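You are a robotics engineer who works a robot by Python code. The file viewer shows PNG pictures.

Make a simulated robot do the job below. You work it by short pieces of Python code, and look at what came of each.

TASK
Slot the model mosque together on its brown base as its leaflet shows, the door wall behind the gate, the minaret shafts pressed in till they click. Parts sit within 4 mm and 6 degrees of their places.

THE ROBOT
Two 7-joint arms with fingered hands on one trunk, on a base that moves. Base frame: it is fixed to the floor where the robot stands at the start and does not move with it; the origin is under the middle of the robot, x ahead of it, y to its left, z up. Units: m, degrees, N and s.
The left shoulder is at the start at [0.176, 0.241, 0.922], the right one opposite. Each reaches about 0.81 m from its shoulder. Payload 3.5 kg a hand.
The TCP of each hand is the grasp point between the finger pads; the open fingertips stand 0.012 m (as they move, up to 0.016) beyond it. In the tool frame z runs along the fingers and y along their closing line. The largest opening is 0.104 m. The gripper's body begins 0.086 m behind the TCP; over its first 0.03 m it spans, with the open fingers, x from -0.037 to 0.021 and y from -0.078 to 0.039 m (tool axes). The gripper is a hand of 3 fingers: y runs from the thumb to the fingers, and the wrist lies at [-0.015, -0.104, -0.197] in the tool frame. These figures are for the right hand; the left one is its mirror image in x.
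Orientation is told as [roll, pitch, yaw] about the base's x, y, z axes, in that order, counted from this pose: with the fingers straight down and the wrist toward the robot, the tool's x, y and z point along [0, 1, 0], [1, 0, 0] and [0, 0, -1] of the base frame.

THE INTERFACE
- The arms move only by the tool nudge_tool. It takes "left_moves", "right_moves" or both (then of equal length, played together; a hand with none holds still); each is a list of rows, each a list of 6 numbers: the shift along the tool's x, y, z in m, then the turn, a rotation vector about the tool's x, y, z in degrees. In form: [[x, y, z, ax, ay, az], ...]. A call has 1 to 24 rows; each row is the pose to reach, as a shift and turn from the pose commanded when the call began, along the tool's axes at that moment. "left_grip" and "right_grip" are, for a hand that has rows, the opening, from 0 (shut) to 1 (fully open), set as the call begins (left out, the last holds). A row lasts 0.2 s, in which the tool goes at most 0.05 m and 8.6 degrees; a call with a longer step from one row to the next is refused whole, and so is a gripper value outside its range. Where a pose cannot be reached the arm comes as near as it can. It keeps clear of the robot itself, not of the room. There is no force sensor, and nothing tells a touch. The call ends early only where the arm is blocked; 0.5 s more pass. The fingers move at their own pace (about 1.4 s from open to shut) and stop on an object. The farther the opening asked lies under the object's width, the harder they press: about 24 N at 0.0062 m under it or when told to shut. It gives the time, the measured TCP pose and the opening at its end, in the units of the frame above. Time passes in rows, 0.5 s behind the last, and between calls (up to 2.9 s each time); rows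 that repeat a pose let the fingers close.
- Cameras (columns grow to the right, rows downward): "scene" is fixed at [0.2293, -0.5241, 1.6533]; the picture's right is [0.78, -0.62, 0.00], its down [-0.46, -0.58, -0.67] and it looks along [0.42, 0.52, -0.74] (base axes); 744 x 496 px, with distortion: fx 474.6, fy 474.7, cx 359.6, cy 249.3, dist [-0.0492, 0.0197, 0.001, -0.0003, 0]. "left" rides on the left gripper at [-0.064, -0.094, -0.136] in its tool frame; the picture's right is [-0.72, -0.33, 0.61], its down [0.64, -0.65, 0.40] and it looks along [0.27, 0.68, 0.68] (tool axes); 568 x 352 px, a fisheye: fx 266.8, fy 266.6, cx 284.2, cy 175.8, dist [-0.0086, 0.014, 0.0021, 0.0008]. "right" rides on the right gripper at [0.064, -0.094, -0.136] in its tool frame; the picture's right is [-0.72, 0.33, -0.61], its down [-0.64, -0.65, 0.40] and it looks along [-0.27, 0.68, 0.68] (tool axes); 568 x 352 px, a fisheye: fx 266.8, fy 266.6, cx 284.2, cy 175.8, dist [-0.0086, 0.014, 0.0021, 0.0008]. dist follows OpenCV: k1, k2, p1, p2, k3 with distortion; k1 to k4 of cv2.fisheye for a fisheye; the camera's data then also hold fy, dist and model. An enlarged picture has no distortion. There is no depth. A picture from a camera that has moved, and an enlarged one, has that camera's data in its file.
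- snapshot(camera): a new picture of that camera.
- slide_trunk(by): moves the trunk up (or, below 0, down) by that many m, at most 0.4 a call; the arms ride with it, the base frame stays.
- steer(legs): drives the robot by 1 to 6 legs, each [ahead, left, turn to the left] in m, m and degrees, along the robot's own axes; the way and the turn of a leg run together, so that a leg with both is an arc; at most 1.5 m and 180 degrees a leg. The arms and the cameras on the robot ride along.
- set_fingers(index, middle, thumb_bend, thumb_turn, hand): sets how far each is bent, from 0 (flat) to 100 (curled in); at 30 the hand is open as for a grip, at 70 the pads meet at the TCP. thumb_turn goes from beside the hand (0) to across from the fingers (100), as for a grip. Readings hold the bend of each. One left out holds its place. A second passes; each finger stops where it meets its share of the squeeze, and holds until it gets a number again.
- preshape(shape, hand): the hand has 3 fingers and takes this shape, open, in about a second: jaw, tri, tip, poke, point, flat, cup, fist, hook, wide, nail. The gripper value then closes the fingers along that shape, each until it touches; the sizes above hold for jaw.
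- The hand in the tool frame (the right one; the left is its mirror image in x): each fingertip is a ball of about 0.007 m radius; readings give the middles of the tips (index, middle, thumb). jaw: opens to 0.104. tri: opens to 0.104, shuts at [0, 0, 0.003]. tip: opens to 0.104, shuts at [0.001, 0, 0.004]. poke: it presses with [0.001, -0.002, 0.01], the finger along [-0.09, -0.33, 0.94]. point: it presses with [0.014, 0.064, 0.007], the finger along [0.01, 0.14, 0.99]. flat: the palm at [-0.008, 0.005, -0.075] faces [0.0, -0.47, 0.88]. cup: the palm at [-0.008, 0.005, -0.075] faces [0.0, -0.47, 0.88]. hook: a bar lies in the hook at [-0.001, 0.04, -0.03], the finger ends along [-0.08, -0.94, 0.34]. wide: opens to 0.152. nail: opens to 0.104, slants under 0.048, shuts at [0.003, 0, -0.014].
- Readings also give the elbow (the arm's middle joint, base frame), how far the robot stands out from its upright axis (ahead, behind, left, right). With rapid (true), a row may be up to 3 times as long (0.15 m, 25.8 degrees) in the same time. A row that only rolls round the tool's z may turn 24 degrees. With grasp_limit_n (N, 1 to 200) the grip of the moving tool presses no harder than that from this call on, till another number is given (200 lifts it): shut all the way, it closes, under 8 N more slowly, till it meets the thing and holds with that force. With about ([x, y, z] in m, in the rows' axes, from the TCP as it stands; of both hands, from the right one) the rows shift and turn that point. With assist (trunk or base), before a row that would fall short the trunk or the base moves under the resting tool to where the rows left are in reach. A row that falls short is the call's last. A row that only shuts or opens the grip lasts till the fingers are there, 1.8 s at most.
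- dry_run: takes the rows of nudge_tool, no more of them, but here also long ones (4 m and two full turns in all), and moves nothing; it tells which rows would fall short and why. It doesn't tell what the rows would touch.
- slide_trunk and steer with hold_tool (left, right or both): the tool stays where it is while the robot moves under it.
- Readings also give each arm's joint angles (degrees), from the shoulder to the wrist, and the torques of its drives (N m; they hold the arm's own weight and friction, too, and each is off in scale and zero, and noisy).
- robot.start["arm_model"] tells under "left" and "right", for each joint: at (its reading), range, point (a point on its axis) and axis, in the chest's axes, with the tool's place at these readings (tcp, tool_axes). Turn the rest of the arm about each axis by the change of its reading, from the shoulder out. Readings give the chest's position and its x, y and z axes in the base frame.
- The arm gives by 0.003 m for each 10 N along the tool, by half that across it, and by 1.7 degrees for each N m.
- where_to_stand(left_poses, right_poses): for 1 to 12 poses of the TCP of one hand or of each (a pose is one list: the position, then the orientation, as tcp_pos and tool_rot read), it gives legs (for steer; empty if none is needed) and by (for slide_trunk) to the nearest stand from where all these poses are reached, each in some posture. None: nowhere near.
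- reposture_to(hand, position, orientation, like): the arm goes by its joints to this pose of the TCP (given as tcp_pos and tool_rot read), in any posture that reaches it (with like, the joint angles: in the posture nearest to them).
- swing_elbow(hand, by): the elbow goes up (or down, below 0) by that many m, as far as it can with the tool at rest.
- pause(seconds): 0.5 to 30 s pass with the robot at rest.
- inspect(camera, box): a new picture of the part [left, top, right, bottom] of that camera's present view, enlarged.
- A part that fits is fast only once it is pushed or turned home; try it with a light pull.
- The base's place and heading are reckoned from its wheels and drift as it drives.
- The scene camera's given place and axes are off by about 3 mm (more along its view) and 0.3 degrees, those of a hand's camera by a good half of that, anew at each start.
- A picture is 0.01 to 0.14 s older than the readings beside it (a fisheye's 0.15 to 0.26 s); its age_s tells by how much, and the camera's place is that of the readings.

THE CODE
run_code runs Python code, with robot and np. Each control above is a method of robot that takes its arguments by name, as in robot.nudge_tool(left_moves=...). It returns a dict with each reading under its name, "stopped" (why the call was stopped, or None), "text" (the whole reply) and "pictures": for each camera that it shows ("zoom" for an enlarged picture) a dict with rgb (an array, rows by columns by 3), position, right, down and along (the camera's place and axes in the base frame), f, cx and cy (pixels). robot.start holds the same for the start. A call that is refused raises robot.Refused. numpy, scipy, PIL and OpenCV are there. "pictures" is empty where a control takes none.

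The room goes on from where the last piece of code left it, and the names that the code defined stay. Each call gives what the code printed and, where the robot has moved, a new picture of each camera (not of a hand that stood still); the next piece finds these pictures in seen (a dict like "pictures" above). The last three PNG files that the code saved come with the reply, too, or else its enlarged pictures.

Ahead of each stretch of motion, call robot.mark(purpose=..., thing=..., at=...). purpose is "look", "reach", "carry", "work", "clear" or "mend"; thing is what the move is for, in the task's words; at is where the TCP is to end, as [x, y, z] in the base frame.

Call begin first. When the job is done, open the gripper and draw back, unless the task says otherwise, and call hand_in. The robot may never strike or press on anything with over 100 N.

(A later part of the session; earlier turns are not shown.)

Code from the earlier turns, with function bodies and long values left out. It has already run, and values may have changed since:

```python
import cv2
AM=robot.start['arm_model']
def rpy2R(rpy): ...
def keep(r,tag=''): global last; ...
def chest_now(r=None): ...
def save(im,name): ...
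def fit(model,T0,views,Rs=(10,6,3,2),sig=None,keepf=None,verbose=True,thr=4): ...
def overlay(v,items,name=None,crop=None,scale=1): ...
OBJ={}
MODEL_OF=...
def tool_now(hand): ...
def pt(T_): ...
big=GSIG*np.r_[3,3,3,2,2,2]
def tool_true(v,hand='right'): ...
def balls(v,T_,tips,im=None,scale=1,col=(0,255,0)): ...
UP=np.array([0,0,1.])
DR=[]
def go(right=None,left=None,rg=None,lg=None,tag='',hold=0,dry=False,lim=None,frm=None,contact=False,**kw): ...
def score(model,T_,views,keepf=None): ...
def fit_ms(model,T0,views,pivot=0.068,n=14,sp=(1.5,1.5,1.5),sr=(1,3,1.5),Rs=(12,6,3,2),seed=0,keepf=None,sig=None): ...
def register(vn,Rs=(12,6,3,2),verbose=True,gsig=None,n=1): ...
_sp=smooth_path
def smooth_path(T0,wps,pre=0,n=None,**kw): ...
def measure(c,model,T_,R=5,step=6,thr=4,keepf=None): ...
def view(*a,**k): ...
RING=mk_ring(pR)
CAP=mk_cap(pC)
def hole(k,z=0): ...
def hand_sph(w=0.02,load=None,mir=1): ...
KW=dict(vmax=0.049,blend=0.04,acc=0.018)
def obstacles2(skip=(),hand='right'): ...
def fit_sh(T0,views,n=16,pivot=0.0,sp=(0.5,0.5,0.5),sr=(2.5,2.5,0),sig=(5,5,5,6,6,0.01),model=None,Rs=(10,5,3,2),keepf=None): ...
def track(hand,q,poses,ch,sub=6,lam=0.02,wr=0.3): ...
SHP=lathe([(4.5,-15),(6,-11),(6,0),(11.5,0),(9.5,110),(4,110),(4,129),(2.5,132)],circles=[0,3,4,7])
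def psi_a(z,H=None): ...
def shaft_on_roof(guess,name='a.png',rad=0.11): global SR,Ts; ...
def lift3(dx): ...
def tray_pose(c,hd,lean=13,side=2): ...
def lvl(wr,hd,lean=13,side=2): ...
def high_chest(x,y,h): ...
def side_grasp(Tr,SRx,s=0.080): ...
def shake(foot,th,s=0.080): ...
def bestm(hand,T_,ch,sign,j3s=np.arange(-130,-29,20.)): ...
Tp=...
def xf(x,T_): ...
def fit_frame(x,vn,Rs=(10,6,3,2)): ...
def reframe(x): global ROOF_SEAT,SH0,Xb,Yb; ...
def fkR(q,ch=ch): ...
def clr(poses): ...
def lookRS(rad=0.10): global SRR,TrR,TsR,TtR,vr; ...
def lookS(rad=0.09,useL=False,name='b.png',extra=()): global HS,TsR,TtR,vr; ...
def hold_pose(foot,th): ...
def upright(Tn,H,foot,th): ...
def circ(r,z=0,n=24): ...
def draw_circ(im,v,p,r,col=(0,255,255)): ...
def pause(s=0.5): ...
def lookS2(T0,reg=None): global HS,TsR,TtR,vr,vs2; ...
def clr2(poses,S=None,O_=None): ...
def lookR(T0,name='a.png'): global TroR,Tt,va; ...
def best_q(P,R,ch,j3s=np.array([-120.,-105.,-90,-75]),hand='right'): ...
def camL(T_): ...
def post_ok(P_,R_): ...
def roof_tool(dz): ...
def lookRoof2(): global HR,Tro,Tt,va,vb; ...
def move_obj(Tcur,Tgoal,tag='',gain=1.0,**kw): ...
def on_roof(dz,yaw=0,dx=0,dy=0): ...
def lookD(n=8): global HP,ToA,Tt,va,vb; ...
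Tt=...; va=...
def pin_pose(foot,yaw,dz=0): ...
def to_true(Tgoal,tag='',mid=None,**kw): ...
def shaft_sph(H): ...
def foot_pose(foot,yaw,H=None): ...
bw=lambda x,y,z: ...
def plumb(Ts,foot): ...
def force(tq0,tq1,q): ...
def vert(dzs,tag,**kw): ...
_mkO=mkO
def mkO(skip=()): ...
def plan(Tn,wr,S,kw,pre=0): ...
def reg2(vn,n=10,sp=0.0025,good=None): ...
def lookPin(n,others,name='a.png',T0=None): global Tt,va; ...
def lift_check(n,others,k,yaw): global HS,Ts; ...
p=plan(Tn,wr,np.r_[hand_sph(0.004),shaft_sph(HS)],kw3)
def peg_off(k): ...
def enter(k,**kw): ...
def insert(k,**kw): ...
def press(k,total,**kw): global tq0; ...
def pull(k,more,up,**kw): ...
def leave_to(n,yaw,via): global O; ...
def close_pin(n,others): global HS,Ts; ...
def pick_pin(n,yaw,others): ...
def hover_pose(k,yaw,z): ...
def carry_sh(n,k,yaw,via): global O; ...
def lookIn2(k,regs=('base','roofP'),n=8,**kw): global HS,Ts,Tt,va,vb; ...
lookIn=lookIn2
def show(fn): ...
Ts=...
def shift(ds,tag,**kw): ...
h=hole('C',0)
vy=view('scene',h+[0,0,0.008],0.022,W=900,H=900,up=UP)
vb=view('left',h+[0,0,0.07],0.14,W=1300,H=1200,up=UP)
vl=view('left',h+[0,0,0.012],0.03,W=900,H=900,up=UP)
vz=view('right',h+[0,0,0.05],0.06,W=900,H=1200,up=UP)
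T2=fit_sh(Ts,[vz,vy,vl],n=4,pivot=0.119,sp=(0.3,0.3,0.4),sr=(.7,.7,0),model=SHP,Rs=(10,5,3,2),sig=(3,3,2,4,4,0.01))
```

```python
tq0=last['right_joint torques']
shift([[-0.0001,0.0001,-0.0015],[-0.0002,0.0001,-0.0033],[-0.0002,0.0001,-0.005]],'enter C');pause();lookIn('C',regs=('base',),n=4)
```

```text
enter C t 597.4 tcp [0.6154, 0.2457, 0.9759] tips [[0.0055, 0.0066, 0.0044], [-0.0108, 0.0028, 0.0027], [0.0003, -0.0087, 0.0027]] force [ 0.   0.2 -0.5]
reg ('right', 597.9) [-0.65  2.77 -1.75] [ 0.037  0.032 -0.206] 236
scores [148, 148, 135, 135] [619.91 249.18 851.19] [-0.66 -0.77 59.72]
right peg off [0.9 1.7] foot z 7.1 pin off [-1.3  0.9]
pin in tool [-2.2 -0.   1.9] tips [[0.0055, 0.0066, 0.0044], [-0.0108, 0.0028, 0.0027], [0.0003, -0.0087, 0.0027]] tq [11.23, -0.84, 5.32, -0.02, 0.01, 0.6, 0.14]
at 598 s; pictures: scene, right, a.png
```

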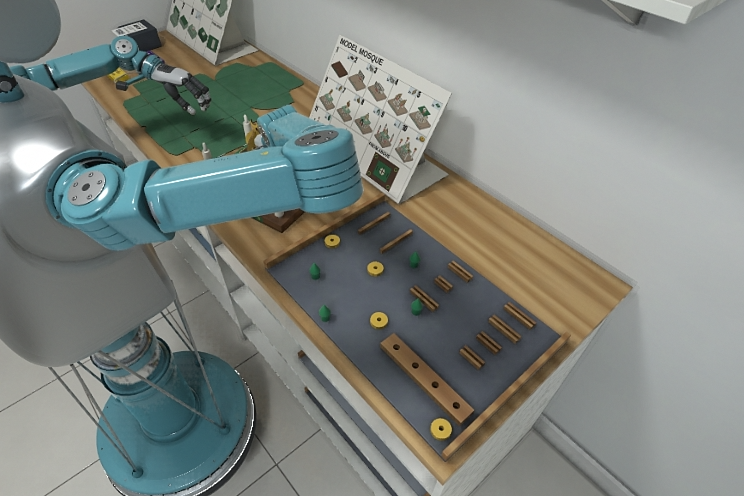

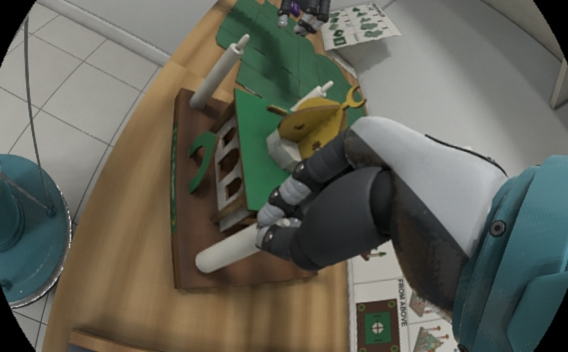

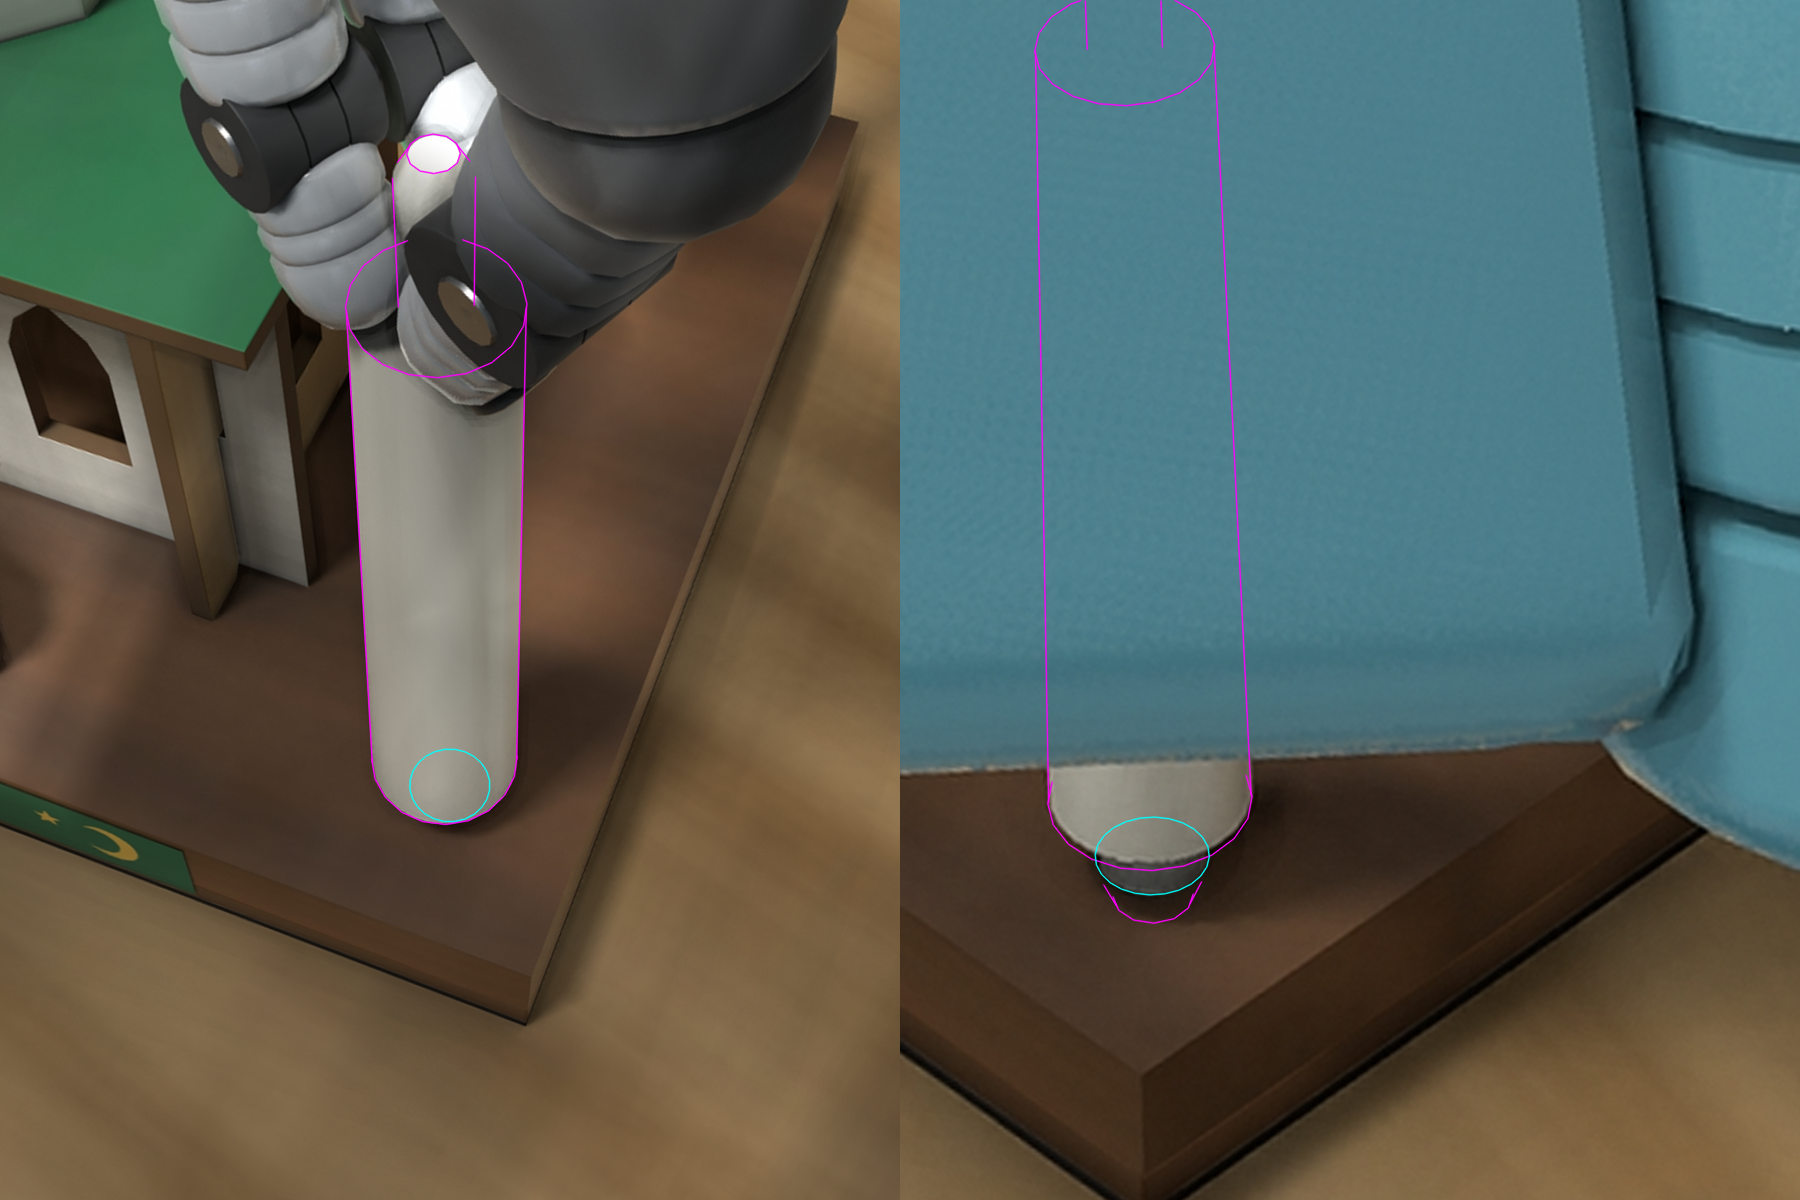

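```python
press('C',0.019,regs=('base',))
```

```text
press C t 599.4 tcp [0.6154, 0.2484, 0.9644] tips [[0.0055, 0.0049, 0.0032], [-0.0104, 0.0012, 0.0015], [-0.0002, -0.0086, 0.002]] force [ -1.3   2.1 -16.7]
force [ -1.9   1.5 -15.8]
reg ('right', 599.9) [ 1.56  2.12 -4.03] [ 0.021  0.039 -0.154] 231
scores [148, 148, 148] [620.37 249.94 840.68] [-0.2  -0.3  59.59]
right peg off [1.2 2.4] foot z -3.4 pin off [0.4 2. ]
pin in tool [-2.6 -0.9  0.6] tips [[0.0055, 0.0049, 0.0032], [-0.0104, 0.0012, 0.0015], [-0.0002, -0.0086, 0.002]] tq [5.04, -2.07, -0.38, 1.35, 0.2, -0.98, 0.04]
at 600 s; pictures: scene, right, a.png
```

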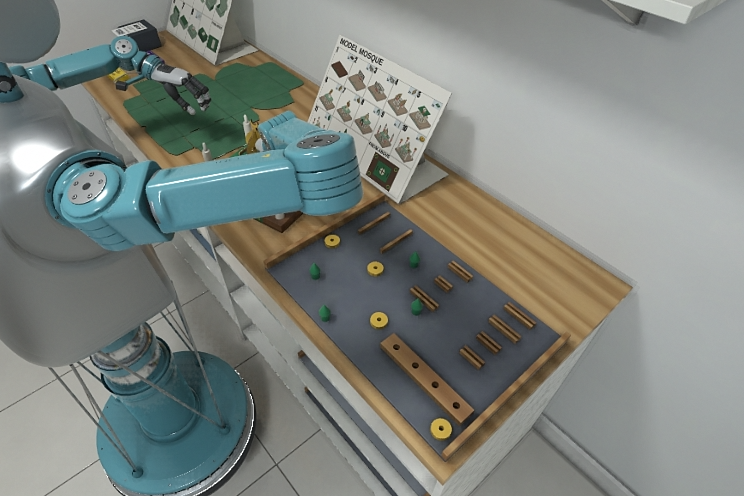

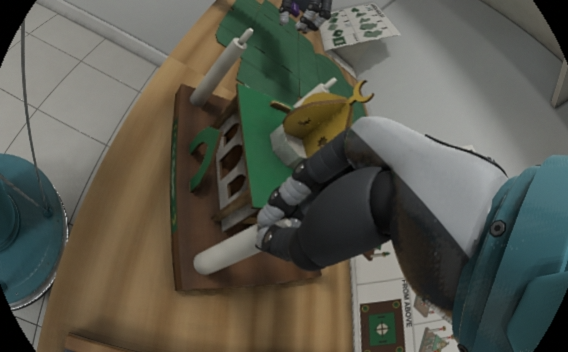

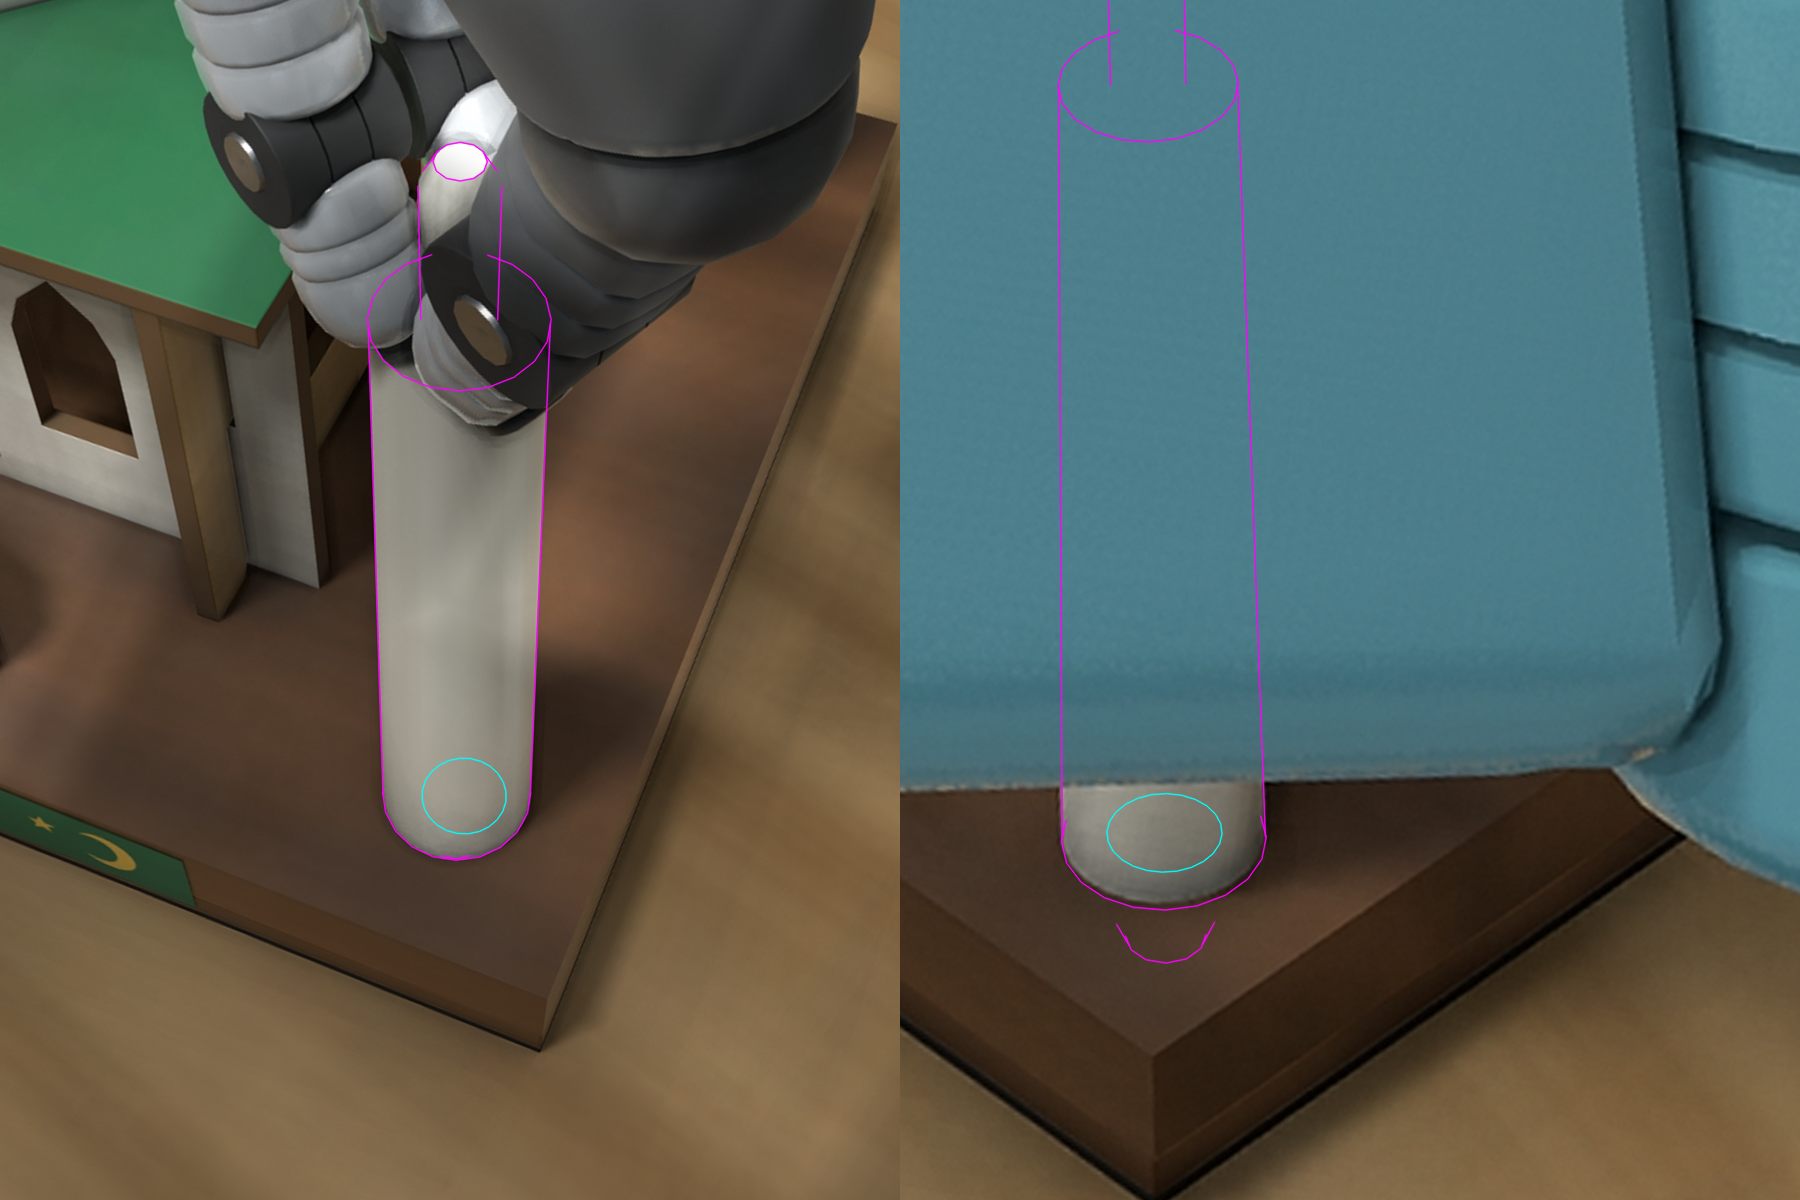

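```python
pull('C',0.0,0.0145,regs=('base','roofP','gateP'))
```

```text
press+pull C t 601.2 tcp [0.6153, 0.2459, 0.9696] tips [[0.0055, 0.0049, 0.0032], [-0.0111, 0.0045, 0.004], [0.0009, -0.0074, 0.0017]] force [-1.2 -0.8  6.5]
force [-0.1  0.6  4.8]
reg ('right', 601.7) [ 0.75  3.51 -3.03] [-0.066 -0.06  -0.011] 522
scores [149, 134, 134, 23] [619.66 249.61 842.89] [-0.12  0.08 59.77]
right peg off [0.4 2. ] foot z -1.2 pin off [0.3 2.3]
pin in tool [-2.8  1.1  6.3] tips [[0.0055, 0.0049, 0.0032], [-0.0111, 0.0045, 0.004], [0.0009, -0.0074, 0.0017]] tq [13.07, -0.96, 7.23, 0.12, 0.01, 1.25, 0.22]
at 602 s; pictures: scene, right, a.png
```

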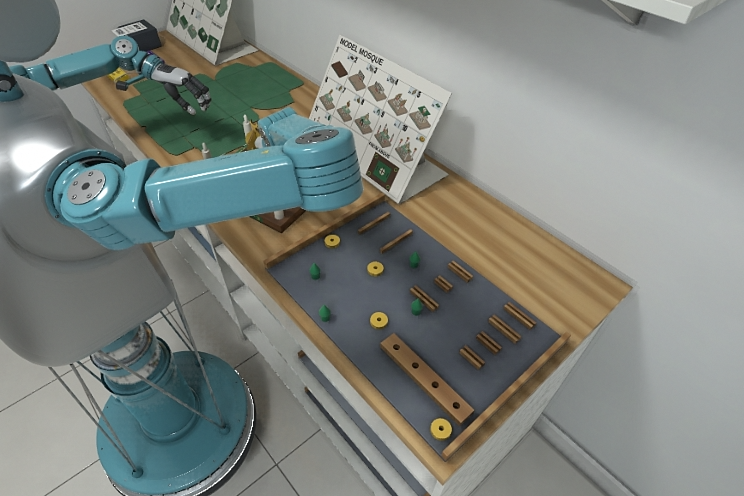

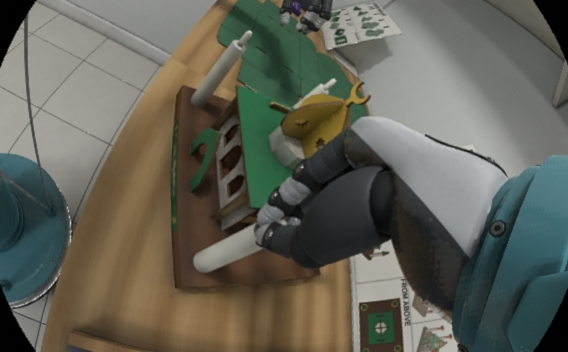

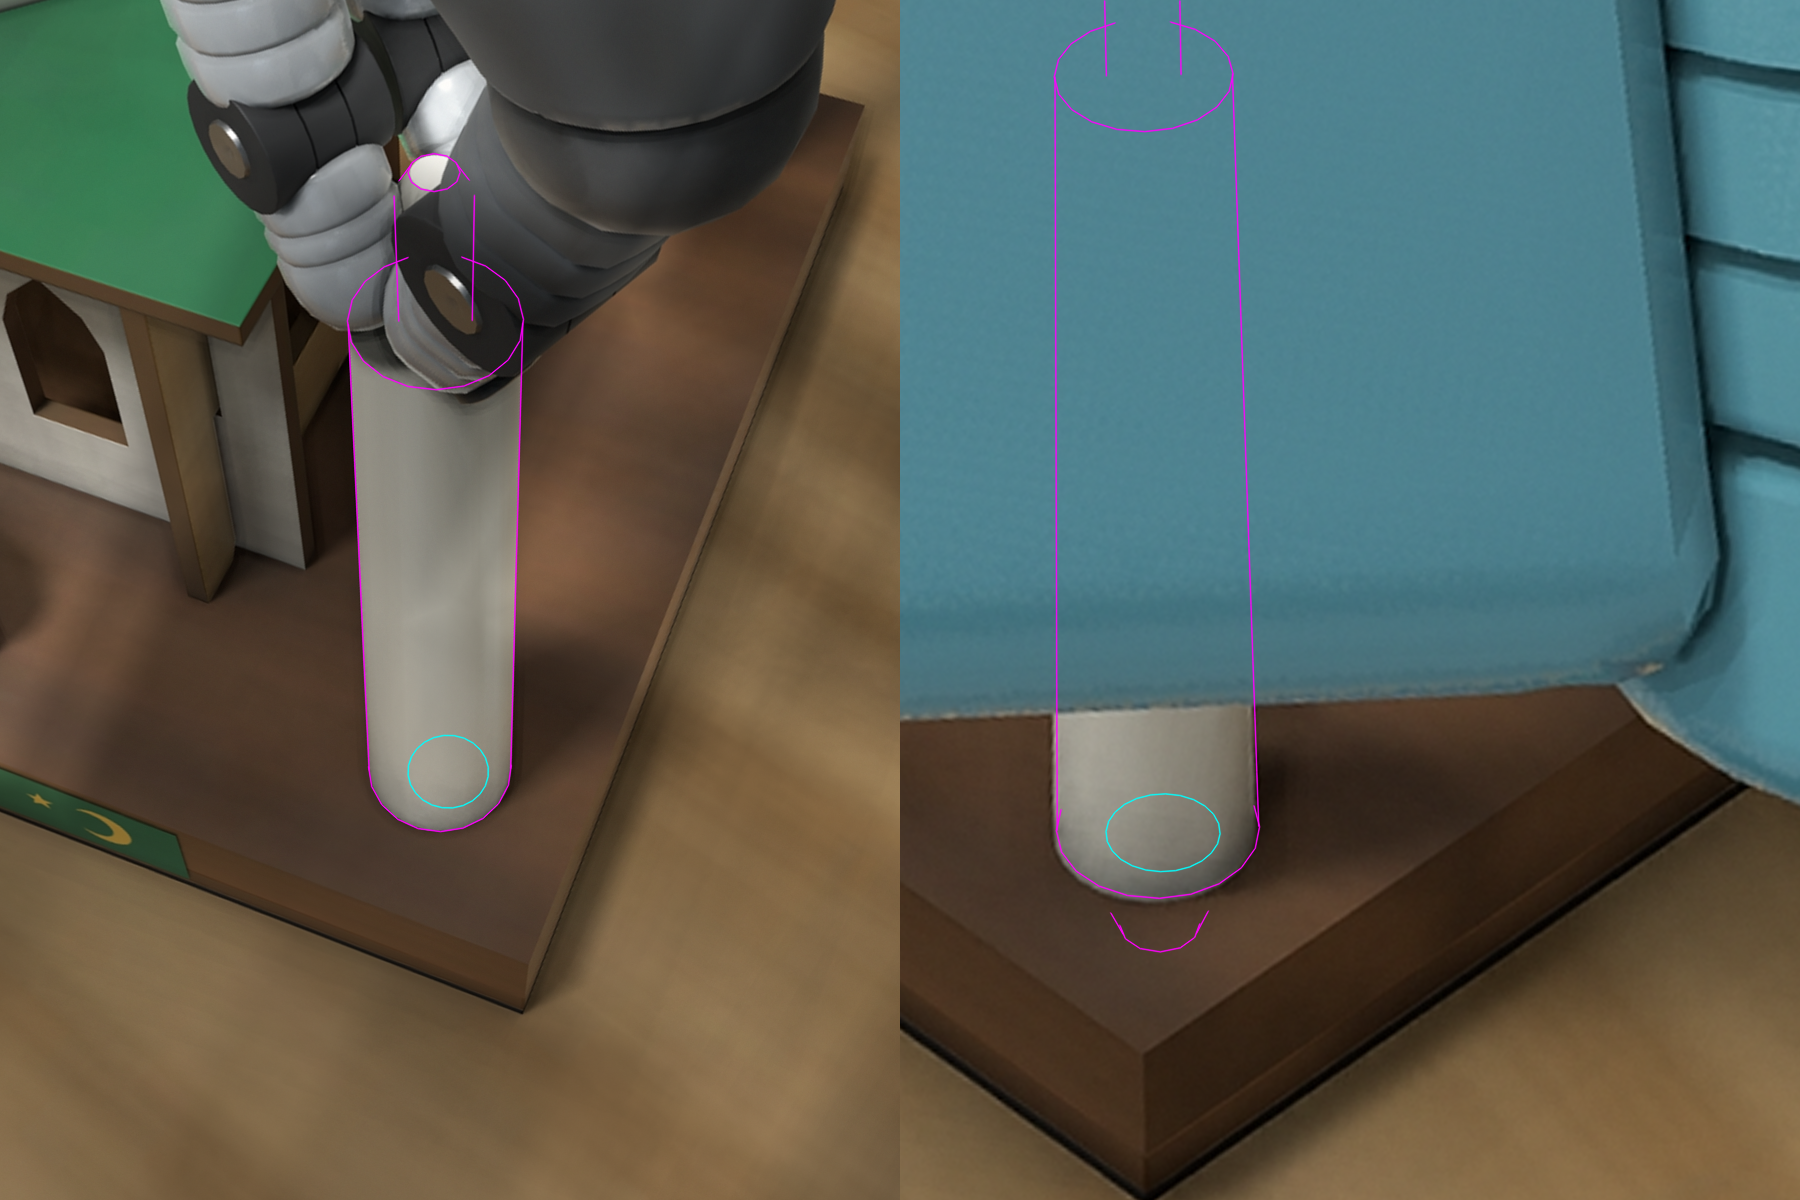

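```python
OBJ['shC']=(hole('C',0),OBJ['shA'][1]);MODEL_OF['shC']=MODEL_OF['shA']
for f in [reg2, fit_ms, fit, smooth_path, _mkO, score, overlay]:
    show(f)
print(type(RING), [np.shape(x) for x in RING] if isinstance(RING,(list,tuple)) else {k:np.shape(v) for k,v in RING.items()})
p=robot.inspect(camera='scene',box=[340,60,450,205])['pictures']['zoom']['rgb'];save(p,'a.png')
```

```text
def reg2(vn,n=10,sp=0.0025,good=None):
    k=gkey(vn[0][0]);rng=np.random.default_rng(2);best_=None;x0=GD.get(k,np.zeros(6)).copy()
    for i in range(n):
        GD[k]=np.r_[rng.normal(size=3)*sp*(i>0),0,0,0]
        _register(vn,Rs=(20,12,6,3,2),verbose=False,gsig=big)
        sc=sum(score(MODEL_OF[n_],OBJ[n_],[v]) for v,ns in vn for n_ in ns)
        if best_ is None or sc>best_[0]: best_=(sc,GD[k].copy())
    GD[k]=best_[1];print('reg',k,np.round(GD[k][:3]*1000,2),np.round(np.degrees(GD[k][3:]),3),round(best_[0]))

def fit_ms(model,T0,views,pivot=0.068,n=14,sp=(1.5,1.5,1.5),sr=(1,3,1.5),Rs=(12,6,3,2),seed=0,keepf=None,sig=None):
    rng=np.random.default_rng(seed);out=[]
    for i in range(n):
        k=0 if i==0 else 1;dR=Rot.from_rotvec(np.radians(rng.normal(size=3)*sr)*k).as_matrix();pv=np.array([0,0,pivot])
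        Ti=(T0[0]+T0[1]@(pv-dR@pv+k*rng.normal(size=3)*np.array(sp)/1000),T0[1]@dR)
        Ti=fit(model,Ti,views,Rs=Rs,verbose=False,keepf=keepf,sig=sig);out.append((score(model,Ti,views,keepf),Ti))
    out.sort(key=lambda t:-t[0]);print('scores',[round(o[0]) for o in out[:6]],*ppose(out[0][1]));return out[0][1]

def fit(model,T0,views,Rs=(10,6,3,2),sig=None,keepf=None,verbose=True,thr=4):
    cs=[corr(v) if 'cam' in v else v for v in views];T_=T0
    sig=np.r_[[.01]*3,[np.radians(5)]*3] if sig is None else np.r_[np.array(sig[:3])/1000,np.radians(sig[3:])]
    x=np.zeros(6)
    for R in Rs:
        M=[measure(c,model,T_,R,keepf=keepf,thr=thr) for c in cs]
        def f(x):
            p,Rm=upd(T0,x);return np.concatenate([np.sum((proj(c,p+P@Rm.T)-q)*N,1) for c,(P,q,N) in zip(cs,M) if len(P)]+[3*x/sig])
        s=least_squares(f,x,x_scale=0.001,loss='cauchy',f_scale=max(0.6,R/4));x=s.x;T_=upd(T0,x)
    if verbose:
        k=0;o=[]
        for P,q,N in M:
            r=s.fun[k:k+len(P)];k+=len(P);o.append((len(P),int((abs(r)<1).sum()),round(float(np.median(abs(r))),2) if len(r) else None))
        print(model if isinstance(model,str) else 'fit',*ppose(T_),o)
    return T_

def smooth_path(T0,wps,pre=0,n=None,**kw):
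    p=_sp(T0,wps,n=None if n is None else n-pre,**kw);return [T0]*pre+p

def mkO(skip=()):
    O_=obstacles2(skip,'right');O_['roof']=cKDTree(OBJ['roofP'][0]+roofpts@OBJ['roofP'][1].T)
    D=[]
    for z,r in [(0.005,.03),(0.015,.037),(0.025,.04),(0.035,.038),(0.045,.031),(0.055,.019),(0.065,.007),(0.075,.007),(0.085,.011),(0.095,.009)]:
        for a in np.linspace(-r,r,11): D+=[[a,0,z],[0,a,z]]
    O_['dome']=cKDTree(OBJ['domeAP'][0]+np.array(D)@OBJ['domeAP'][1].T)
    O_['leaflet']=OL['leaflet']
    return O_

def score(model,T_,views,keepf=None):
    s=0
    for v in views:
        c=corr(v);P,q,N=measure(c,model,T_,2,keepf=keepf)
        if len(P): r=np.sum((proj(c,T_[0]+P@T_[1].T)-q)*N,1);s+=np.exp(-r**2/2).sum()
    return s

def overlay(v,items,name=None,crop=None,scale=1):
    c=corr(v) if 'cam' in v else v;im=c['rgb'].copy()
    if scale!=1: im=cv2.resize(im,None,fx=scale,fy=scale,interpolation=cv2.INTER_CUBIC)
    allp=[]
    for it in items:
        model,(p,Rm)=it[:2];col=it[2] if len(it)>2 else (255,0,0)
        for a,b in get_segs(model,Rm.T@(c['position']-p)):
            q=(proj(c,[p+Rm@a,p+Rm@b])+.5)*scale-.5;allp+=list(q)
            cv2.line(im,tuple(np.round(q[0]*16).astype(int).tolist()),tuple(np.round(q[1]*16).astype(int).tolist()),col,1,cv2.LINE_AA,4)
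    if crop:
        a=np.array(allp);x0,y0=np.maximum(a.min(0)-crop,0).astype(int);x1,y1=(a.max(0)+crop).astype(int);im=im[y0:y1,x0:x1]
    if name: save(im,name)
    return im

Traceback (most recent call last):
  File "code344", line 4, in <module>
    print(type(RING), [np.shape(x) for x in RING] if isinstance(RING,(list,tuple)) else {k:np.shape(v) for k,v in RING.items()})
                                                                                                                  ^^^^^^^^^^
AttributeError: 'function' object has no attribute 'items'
at 602 s; pictures: none, as the robot has not moved
```

```python
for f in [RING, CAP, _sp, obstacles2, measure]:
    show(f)
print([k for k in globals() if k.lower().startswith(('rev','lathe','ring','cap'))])
v=view('right',[0.93,0.25,0.90],0.14,W=1400,H=1200,up=UP)
save(v['rgb'],'a.png')
p=robot.inspect(camera='scene',box=[345,70,445,200])['pictures']['zoom']['rgb'];save(p,'b.png')
```

```text
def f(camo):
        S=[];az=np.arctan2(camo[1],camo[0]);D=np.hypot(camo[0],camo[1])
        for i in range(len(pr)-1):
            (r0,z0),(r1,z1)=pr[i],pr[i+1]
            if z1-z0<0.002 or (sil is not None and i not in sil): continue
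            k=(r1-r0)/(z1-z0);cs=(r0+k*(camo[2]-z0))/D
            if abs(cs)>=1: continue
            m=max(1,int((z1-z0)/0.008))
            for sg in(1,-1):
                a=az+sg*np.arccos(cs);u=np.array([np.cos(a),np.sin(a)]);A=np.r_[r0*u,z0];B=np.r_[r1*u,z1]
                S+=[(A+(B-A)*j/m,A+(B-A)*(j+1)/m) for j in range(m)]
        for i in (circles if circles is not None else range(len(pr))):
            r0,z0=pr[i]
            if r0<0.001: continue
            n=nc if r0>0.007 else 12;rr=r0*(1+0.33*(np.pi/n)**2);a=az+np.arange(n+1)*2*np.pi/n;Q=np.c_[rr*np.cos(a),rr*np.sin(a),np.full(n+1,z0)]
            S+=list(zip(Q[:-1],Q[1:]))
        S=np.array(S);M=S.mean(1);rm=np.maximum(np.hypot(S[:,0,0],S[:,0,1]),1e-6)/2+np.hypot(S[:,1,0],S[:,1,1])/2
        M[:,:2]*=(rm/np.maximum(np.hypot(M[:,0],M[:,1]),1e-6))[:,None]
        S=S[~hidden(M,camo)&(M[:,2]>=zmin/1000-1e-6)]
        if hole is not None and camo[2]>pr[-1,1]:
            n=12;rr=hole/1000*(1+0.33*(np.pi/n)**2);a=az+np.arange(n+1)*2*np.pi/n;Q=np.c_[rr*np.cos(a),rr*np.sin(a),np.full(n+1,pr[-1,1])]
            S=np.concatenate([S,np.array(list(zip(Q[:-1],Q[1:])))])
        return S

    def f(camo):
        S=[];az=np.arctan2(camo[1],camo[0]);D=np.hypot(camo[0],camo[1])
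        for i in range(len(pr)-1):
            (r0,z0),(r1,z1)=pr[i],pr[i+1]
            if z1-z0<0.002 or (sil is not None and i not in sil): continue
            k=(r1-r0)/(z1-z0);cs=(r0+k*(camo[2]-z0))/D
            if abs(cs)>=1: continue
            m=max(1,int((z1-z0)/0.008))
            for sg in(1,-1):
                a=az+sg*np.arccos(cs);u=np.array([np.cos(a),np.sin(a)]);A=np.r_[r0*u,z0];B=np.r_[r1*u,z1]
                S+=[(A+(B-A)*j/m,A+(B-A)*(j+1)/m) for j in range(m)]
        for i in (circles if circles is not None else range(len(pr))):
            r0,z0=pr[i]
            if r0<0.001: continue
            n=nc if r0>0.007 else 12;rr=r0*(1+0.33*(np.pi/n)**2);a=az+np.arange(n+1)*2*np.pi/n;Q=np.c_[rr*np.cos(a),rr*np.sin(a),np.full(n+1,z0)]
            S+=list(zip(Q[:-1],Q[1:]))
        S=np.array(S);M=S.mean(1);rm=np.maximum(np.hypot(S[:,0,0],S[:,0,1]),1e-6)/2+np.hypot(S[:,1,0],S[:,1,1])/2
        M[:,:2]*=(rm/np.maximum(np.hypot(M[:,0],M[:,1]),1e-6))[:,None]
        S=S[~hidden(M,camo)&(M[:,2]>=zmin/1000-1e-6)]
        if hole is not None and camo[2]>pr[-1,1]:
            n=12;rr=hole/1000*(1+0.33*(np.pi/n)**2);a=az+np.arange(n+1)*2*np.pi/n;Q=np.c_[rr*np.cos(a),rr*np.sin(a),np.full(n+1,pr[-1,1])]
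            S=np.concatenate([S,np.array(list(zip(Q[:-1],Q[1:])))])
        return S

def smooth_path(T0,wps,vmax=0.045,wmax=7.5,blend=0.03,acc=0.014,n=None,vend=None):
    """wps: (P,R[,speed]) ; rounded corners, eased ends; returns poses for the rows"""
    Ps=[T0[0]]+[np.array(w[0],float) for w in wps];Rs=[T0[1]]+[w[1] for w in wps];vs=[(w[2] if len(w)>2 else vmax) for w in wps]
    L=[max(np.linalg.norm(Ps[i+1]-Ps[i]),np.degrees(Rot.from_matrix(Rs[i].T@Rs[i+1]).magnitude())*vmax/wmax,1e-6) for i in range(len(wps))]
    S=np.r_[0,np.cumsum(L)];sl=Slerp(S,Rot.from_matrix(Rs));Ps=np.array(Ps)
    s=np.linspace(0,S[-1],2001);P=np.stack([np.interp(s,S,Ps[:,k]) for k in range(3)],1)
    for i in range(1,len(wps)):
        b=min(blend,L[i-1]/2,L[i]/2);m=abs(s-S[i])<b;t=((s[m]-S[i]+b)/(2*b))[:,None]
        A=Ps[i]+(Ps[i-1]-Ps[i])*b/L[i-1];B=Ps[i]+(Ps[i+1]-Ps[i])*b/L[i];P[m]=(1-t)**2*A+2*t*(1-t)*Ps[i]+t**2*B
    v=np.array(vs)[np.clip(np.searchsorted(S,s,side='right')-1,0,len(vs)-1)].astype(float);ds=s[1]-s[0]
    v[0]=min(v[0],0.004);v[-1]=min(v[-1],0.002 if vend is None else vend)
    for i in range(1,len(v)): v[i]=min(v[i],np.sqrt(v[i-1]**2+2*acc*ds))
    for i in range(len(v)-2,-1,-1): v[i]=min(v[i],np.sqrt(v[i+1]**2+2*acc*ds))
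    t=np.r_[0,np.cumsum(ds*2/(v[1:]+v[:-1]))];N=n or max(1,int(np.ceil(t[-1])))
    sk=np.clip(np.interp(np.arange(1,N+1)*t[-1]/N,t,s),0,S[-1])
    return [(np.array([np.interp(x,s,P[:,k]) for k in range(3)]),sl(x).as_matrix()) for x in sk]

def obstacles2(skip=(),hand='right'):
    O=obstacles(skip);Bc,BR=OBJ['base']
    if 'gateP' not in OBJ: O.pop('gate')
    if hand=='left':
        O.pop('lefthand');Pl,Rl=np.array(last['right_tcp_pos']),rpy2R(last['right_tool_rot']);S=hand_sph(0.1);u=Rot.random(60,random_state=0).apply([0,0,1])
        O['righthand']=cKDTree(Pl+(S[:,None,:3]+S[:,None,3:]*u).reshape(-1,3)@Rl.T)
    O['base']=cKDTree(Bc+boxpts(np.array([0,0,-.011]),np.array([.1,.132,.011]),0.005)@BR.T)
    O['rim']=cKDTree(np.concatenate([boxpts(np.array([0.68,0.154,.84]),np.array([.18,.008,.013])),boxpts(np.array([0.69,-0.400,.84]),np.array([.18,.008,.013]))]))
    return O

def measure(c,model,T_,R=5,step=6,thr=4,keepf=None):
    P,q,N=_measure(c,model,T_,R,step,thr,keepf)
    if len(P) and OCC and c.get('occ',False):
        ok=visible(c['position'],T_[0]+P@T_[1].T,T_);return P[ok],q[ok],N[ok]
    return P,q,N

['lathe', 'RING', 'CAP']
at 602 s; pictures: a.png, b.png
```

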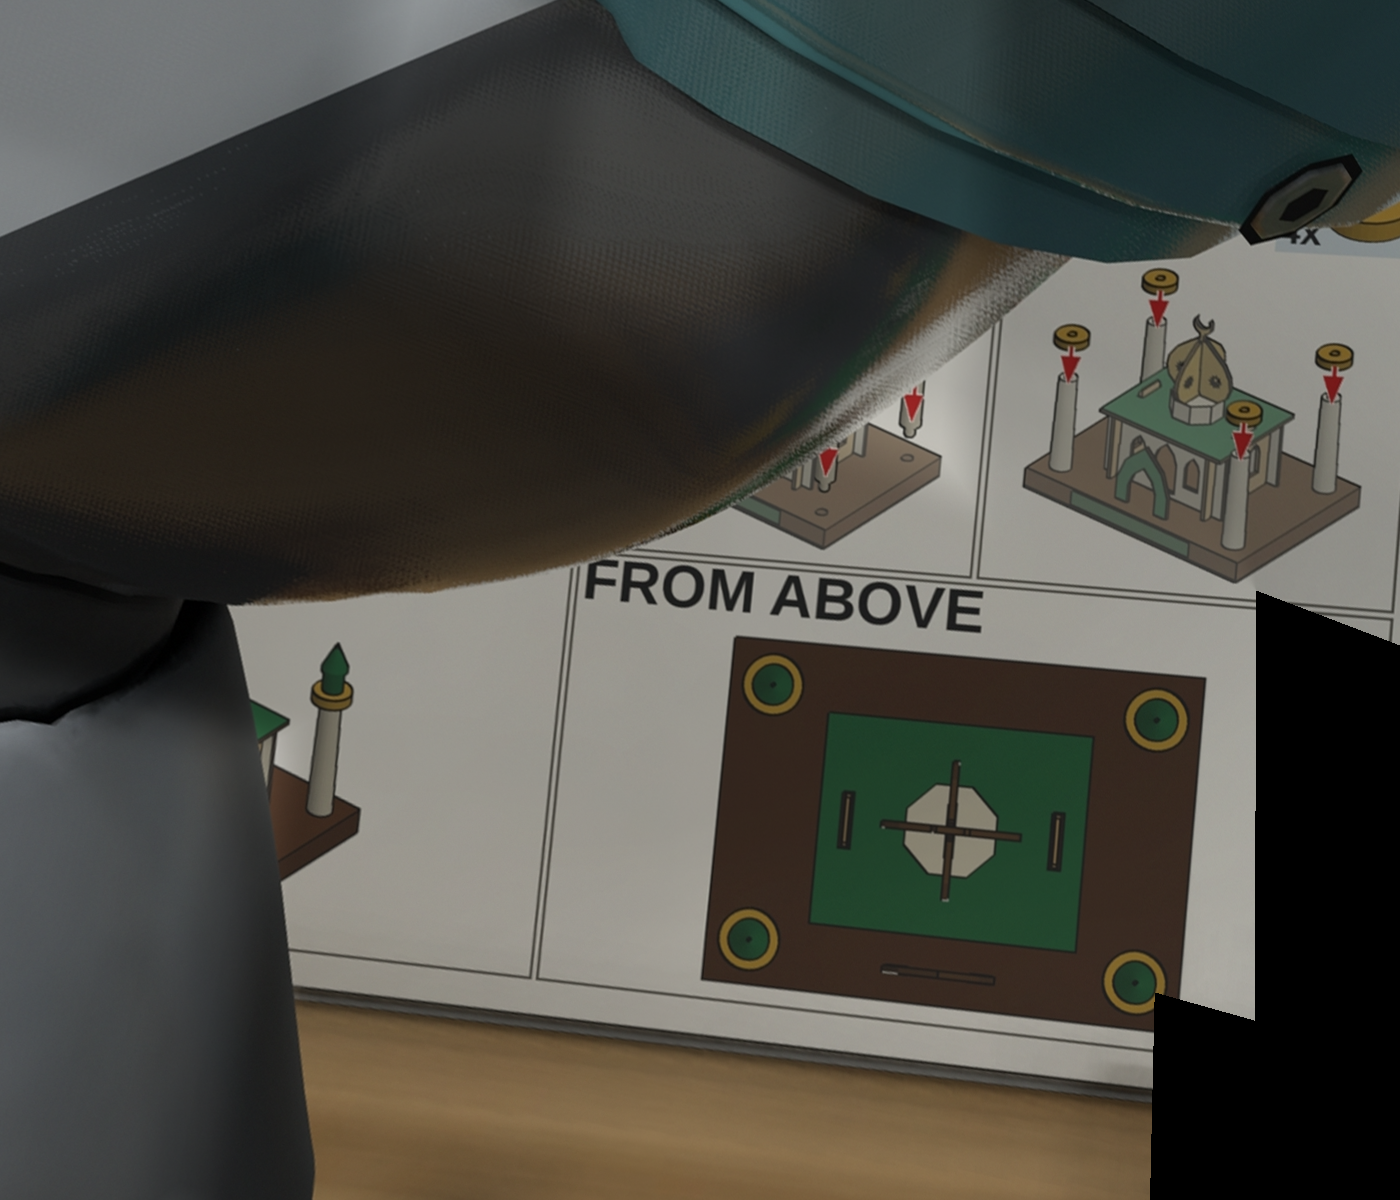

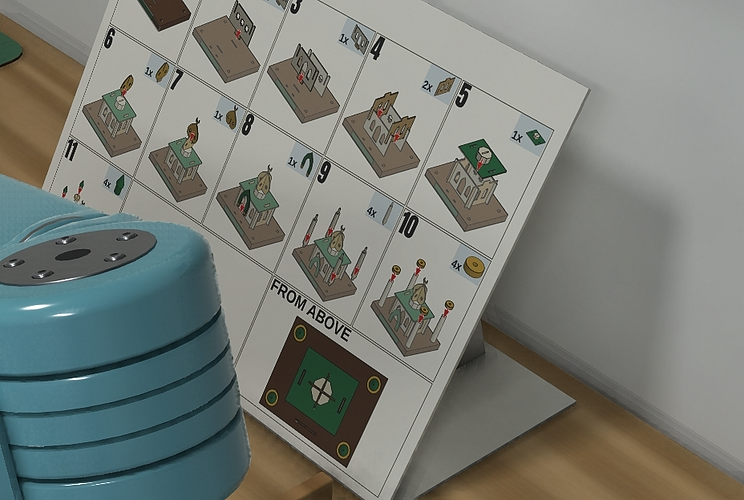

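```python
FELT=0.8283
RXY=np.array([-0.0022,0.0,0.0])
def ring_pose(c,yaw,dz=0):
    R_=rpy2R([0,0,yaw]);return np.array(c)+[0,0,0.011+dz]-R_@RXY,R_
def cap_pose(c,yaw,dz=0):
    R_=rpy2R([0,0,yaw]);return np.array(c)+[0,0,0.0145+dz]-R_@RXY,R_
Tn=tool_now('right');lo,hi=np.array(AM['right']['range']).T;print(lo,hi)
for n in ['rg0','rg1','rg2','rg3','cp0','cp1','cp2','cp3']:
    O=mkO((n,));O.pop('table',None)
    for yaw in ([-75,-60,-45,-30,-15,0,20] if n=='rg3' else [0,20,40,55,70]):
        G_=(ring_pose if n[0]=='r' else cap_pose)(OBJ[n][0],yaw)
        cl=clr2([G_,(G_[0]+[0,0,0.02],G_[1])],hand_sph(0.05 if n[0]=='r' else 0.036))
        wr=[(Tn[0]+[0,0,0.04],Tn[1]),(G_[0]+[0,0,0.08],G_[1]),G_]
        o=track('right',last['right_joint angles'],smooth_path(Tn,wr,**KW),chest_now());Q=np.array([x[0] for x in o])
        print(n,yaw,{k:v[0] for k,v in cl.items() if v[0]<25},np.round(Q[-1]).astype(int).tolist(),'margin',round(np.minimum(Q-lo,hi-Q).min()),'j6max',round(Q[:,5].max()),'err',round(max(x[1] for x in o)*1000,1))
```

```text
[ -66.  -23. -147.    2. -164. -115. -172.] [170. 147. 147. 144. 164. 115. 172.]
rg0 0 {'rim': 22} [93, 55, -122, 119, 26, -61, 101] margin 14 j6max -30 err 0.3
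rg0 20 {'rim': 9} [93, 61, -123, 117, 27, -43, 80] margin 17 j6max -30 err 0.2
rg0 40 {'rim': -2} [96, 63, -125, 112, 42, -26, 49] margin 20 j6max -26 err 0.2
rg0 55 {'rim': -6} [101, 61, -131, 106, 76, -17, 7] margin 16 j6max -17 err 0.1
rg0 70 {'rim': -7} [95, 61, -122, 99, 112, -24, -43] margin 21 j6max -24 err 0.3
rg1 0 {} [100, 73, -130, 111, 29, -41, 84] margin 16 j6max -30 err 0.2
rg1 20 {} [102, 75, -132, 106, 44, -24, 52] margin 14 j6max -24 err 0.3
rg1 40 {} [104, 74, -134, 98, 100, -17, -18] margin 13 j6max -17 err 0.3
rg1 55 {} [96, 73, -124, 91, 128, -27, -58] margin 21 j6max -27 err 0.3
rg1 70 {} [92, 70, -118, 82, 138, -40, -79] margin 21 j6max -30 err 0.3
rg2 0 {'cp1': 18} [125, 107, -147, 116, 41, -36, 44] margin 0 j6max -30 err 7.7
rg2 20 {} [123, 106, -144, 109, 74, -28, -2] margin 3 j6max -28 err 0.2
rg2 40 {} [125, 102, -147, 100, 109, -33, -49] margin 0 j6max -30 err 0.3
rg2 55 {} [122, 95, -147, 92, 129, -39, -76] margin 0 j6max -30 err 0.4
rg2 70 {} [111, 88, -140, 85, 142, -47, -96] margin 7 j6max -30 err 0.4
rg3 -75 {'rim': -8} [135, 116, -142, 92, 34, -65, 84] margin 1 j6max -30 err 0.2
rg3 -60 {'rim': -7} [134, 122, -138, 93, 36, -57, 64] margin 3 j6max -30 err 0.2
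rg3 -45 {'rim': -8} [134, 125, -134, 91, 45, -48, 42] margin 5 j6max -30 err 0.2
rg3 -30 {'rim': -8} [133, 125, -132, 86, 62, -41, 15] margin 7 j6max -30 err 0.2
rg3 -15 {'rim': -7} [134, 125, -131, 79, 82, -42, -17] margin 8 j6max -30 err 0.2
rg3 0 {'rim': 3} [139, 123, -132, 70, 97, -49, -45] margin 10 j6max -30 err 0.2
rg3 20 {'rim': 2} [147, 116, -140, 55, 113, -61, -75] margin 7 j6max -30 err 0.3
cp0 0 {} [100, 66, -129, 89, 50, -28, 65] margin 18 j6max -28 err 0.1
cp0 20 {} [101, 66, -131, 82, 93, -16, 6] margin 16 j6max -16 err 0.2
cp0 40 {} [90, 65, -116, 71, 133, -29, -53] margin 22 j6max -29 err 0.3
cp0 55 {} [86, 61, -111, 60, 143, -43, -76] margin 21 j6max -30 err 0.3
cp0 70 {} [83, 55, -107, 45, 147, -59, -93] margin 17 j6max -30 err 0.4
cp1 0 {} [115, 88, -142, 97, 54, -23, 46] margin 5 j6max -23 err 0.3
cp1 20 {} [113, 87, -142, 89, 109, -19, -24] margin 5 j6max -19 err 0.4
cp1 40 {} [104, 82, -135, 78, 146, -32, -74] margin 12 j6max -30 err 0.5
cp1 55 {} [96, 77, -128, 68, 154, -45, -92] margin 10 j6max -30 err 0.4
cp1 70 {} [90, 72, -122, 57, 156, -59, -105] margin 8 j6max -30 err 0.4
cp2 0 {} [94, 73, -132, 137, 11, -64, 103] margin 0 j6max -30 err 17.0
cp2 20 {} [99, 80, -136, 134, 13, -44, 81] margin 2 j6max -30 err 0.3
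cp2 40 {} [105, 83, -139, 128, 31, -26, 46] margin 8 j6max -26 err 0.4
cp2 55 {} [108, 82, -140, 123, 65, -20, 3] margin 7 j6max -20 err 0.3
cp2 70 {} [106, 80, -137, 117, 101, -23, -42] margin 10 j6max -23 err 0.2
cp3 0 {} [116, 113, -147, 138, 17, -47, 65] margin 0 j6max -30 err 39.6
cp3 20 {} [121, 121, -146, 132, 44, -38, 19] margin 1 j6max -30 err 0.2
cp3 40 {} [120, 117, -143, 125, 75, -35, -21] margin 4 j6max -30 err 0.2
cp3 55 {} [122, 113, -143, 120, 94, -40, -47] margin 4 j6max -30 err 0.3
cp3 70 {} [121, 106, -143, 114, 108, -44, -68] margin 4 j6max -30 err 0.3
at 602 s; pictures: none, as the robot has not moved
```

```python
def gpose(n,yaw,dz=0): return (ring_pose if n[0]=='r' else cap_pose)(OBJ[n][0],yaw,dz)
NAME={'r':'yellow ring','c':'green cap'}
def to_part(n,yaw,via,g,up=0.04,pre=0,hov=0.026,mark=None,dry=False):
    global O
    Tn=tool_now('right');H_=gpose(n,yaw,hov)
    wr=[(Tn[0]+[0,0,up],Tn[1])]+via+[(H_[0]+[0,0.008,0.045],H_[1]),H_]
    O=mkO();S_=hand_sph(g*0.1+0.003);p=plan(Tn,wr,S_,KW,pre=pre)
    cl=clr2(smooth_path(Tn,wr,n=90,**KW)[7:],S_)
    if min(v[0] for v in cl.values())<3 or len(p)>24 or dry: print('not run',{k:v for k,v in cl.items() if v[0]<15});return False
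    robot.mark(purpose='reach',thing=NAME[n[0]],at=[float(x) for x in gpose(n,yaw)[0]])
    DR.clear();r=go(right=wr,frm=Tn,rg=g,tag='to '+n,pre=pre,**KW)
    if r is None: return False
    pause();return True
def near(n,r=0.17): return [k for k in OBJ if len(k)==3 and k[:2] in('rg','cp') and k[2] in '0123' and np.linalg.norm(OBJ[k][0]-OBJ[n][0])<r]
def lookPart(n,others=None,rad=0.13,free=False,name='a.png'):
    global va,vz,Tt,Tp
    others=others or near(n);M=MODEL_OF[n]
    va=view('right',OBJ[n][0]+[0,0,0.01],rad,W=1400,H=1300,up=UP);va['occ']=False
    reg2([(va,others)],n=6);Tt=tool_true(va)
    vz=view('right',OBJ[n][0]+[0,0,0.018],0.05,W=1100,H=1100,up=UP);vz['occ']=False
    Tp=fit_ms(M,OBJ[n],[vz],pivot=0.005,n=6,sp=(1.2,1.2,0.1),sr=(0,0,0),Rs=(20,10,5,3,2),sig=(4,4,2,3,3,0.01) if free else (4,4,1.5,0.01,0.01,0.01))
    print('in tool',np.round(Tt[1].T@(Tp[0]-Tt[0])*1000,1),'off',np.round((Tp[0]-OBJ[n][0])*1000,1),'axis',np.round(Tp[1][:,2],3),'tool',*pt(Tt))
    a=cv2.resize(overlay(va,[(MODEL_OF[k],OBJ[k],(0,255,0)) for k in others]),(862,800),interpolation=cv2.INTER_AREA);a=np.vstack([a,np.zeros((300,862,3),np.uint8)])
    save(np.hstack([balls(vz,Tt,np.array(last['right_fingertips']),overlay(vz,[(M,Tp,(255,0,255))])),a]),name);return Tp
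print({k:MODEL_OF[k] is RING for k in ('rg0','rg1')},near('rg1'))
via=[(np.array([0.65,0.14,0.995]),rpy2R([0,0,65]))]
if to_part('rg1',55,via,0.48): lookPart('rg1')
```

```text
{'rg0': True, 'rg1': True} ['rg0', 'cp0', 'rg1', 'cp1', 'rg2', 'cp2', 'cp3']
rows 11 {'house': (38, 0), 'rg1': (21, 89), 'roof': (38, 0), 'shC': (19, 0)} q end [101, 75, -125, 93, 123, -30, -52] margin 21 j6max -30 err 0.3 acc 37
right t 604.3 rows 11 at [690.9 -21.2 865.6] [-0.24 -0.02 55.34] err [-1.1  1.4  0.3] [-0.12 -0.21  0.34] w 0.0482 q [97.9, 76.4, -119.7, 94.1, 119.9, -31.5, -50.7] tq [8.38, 0.15, 5.03, 0.57, 0.19, 0.39, 0.19]
reg ('right', 605.1) [-0.55  1.23 -0.14] [-0.074  0.035 -0.155] 126
scores [10, 9, 9, 9, 8, 7] [691.61 -23.73 828.27] [-0.   -0.   -1.35]
in tool [-2.7 -2.  37.2] off [-2.2  0.2 -0. ] axis [-0.  0.  1.] tool [690.4 -20.4 865.5] [-0.26  0.06 55.18]
at 605 s; pictures: scene, right, a.png
```

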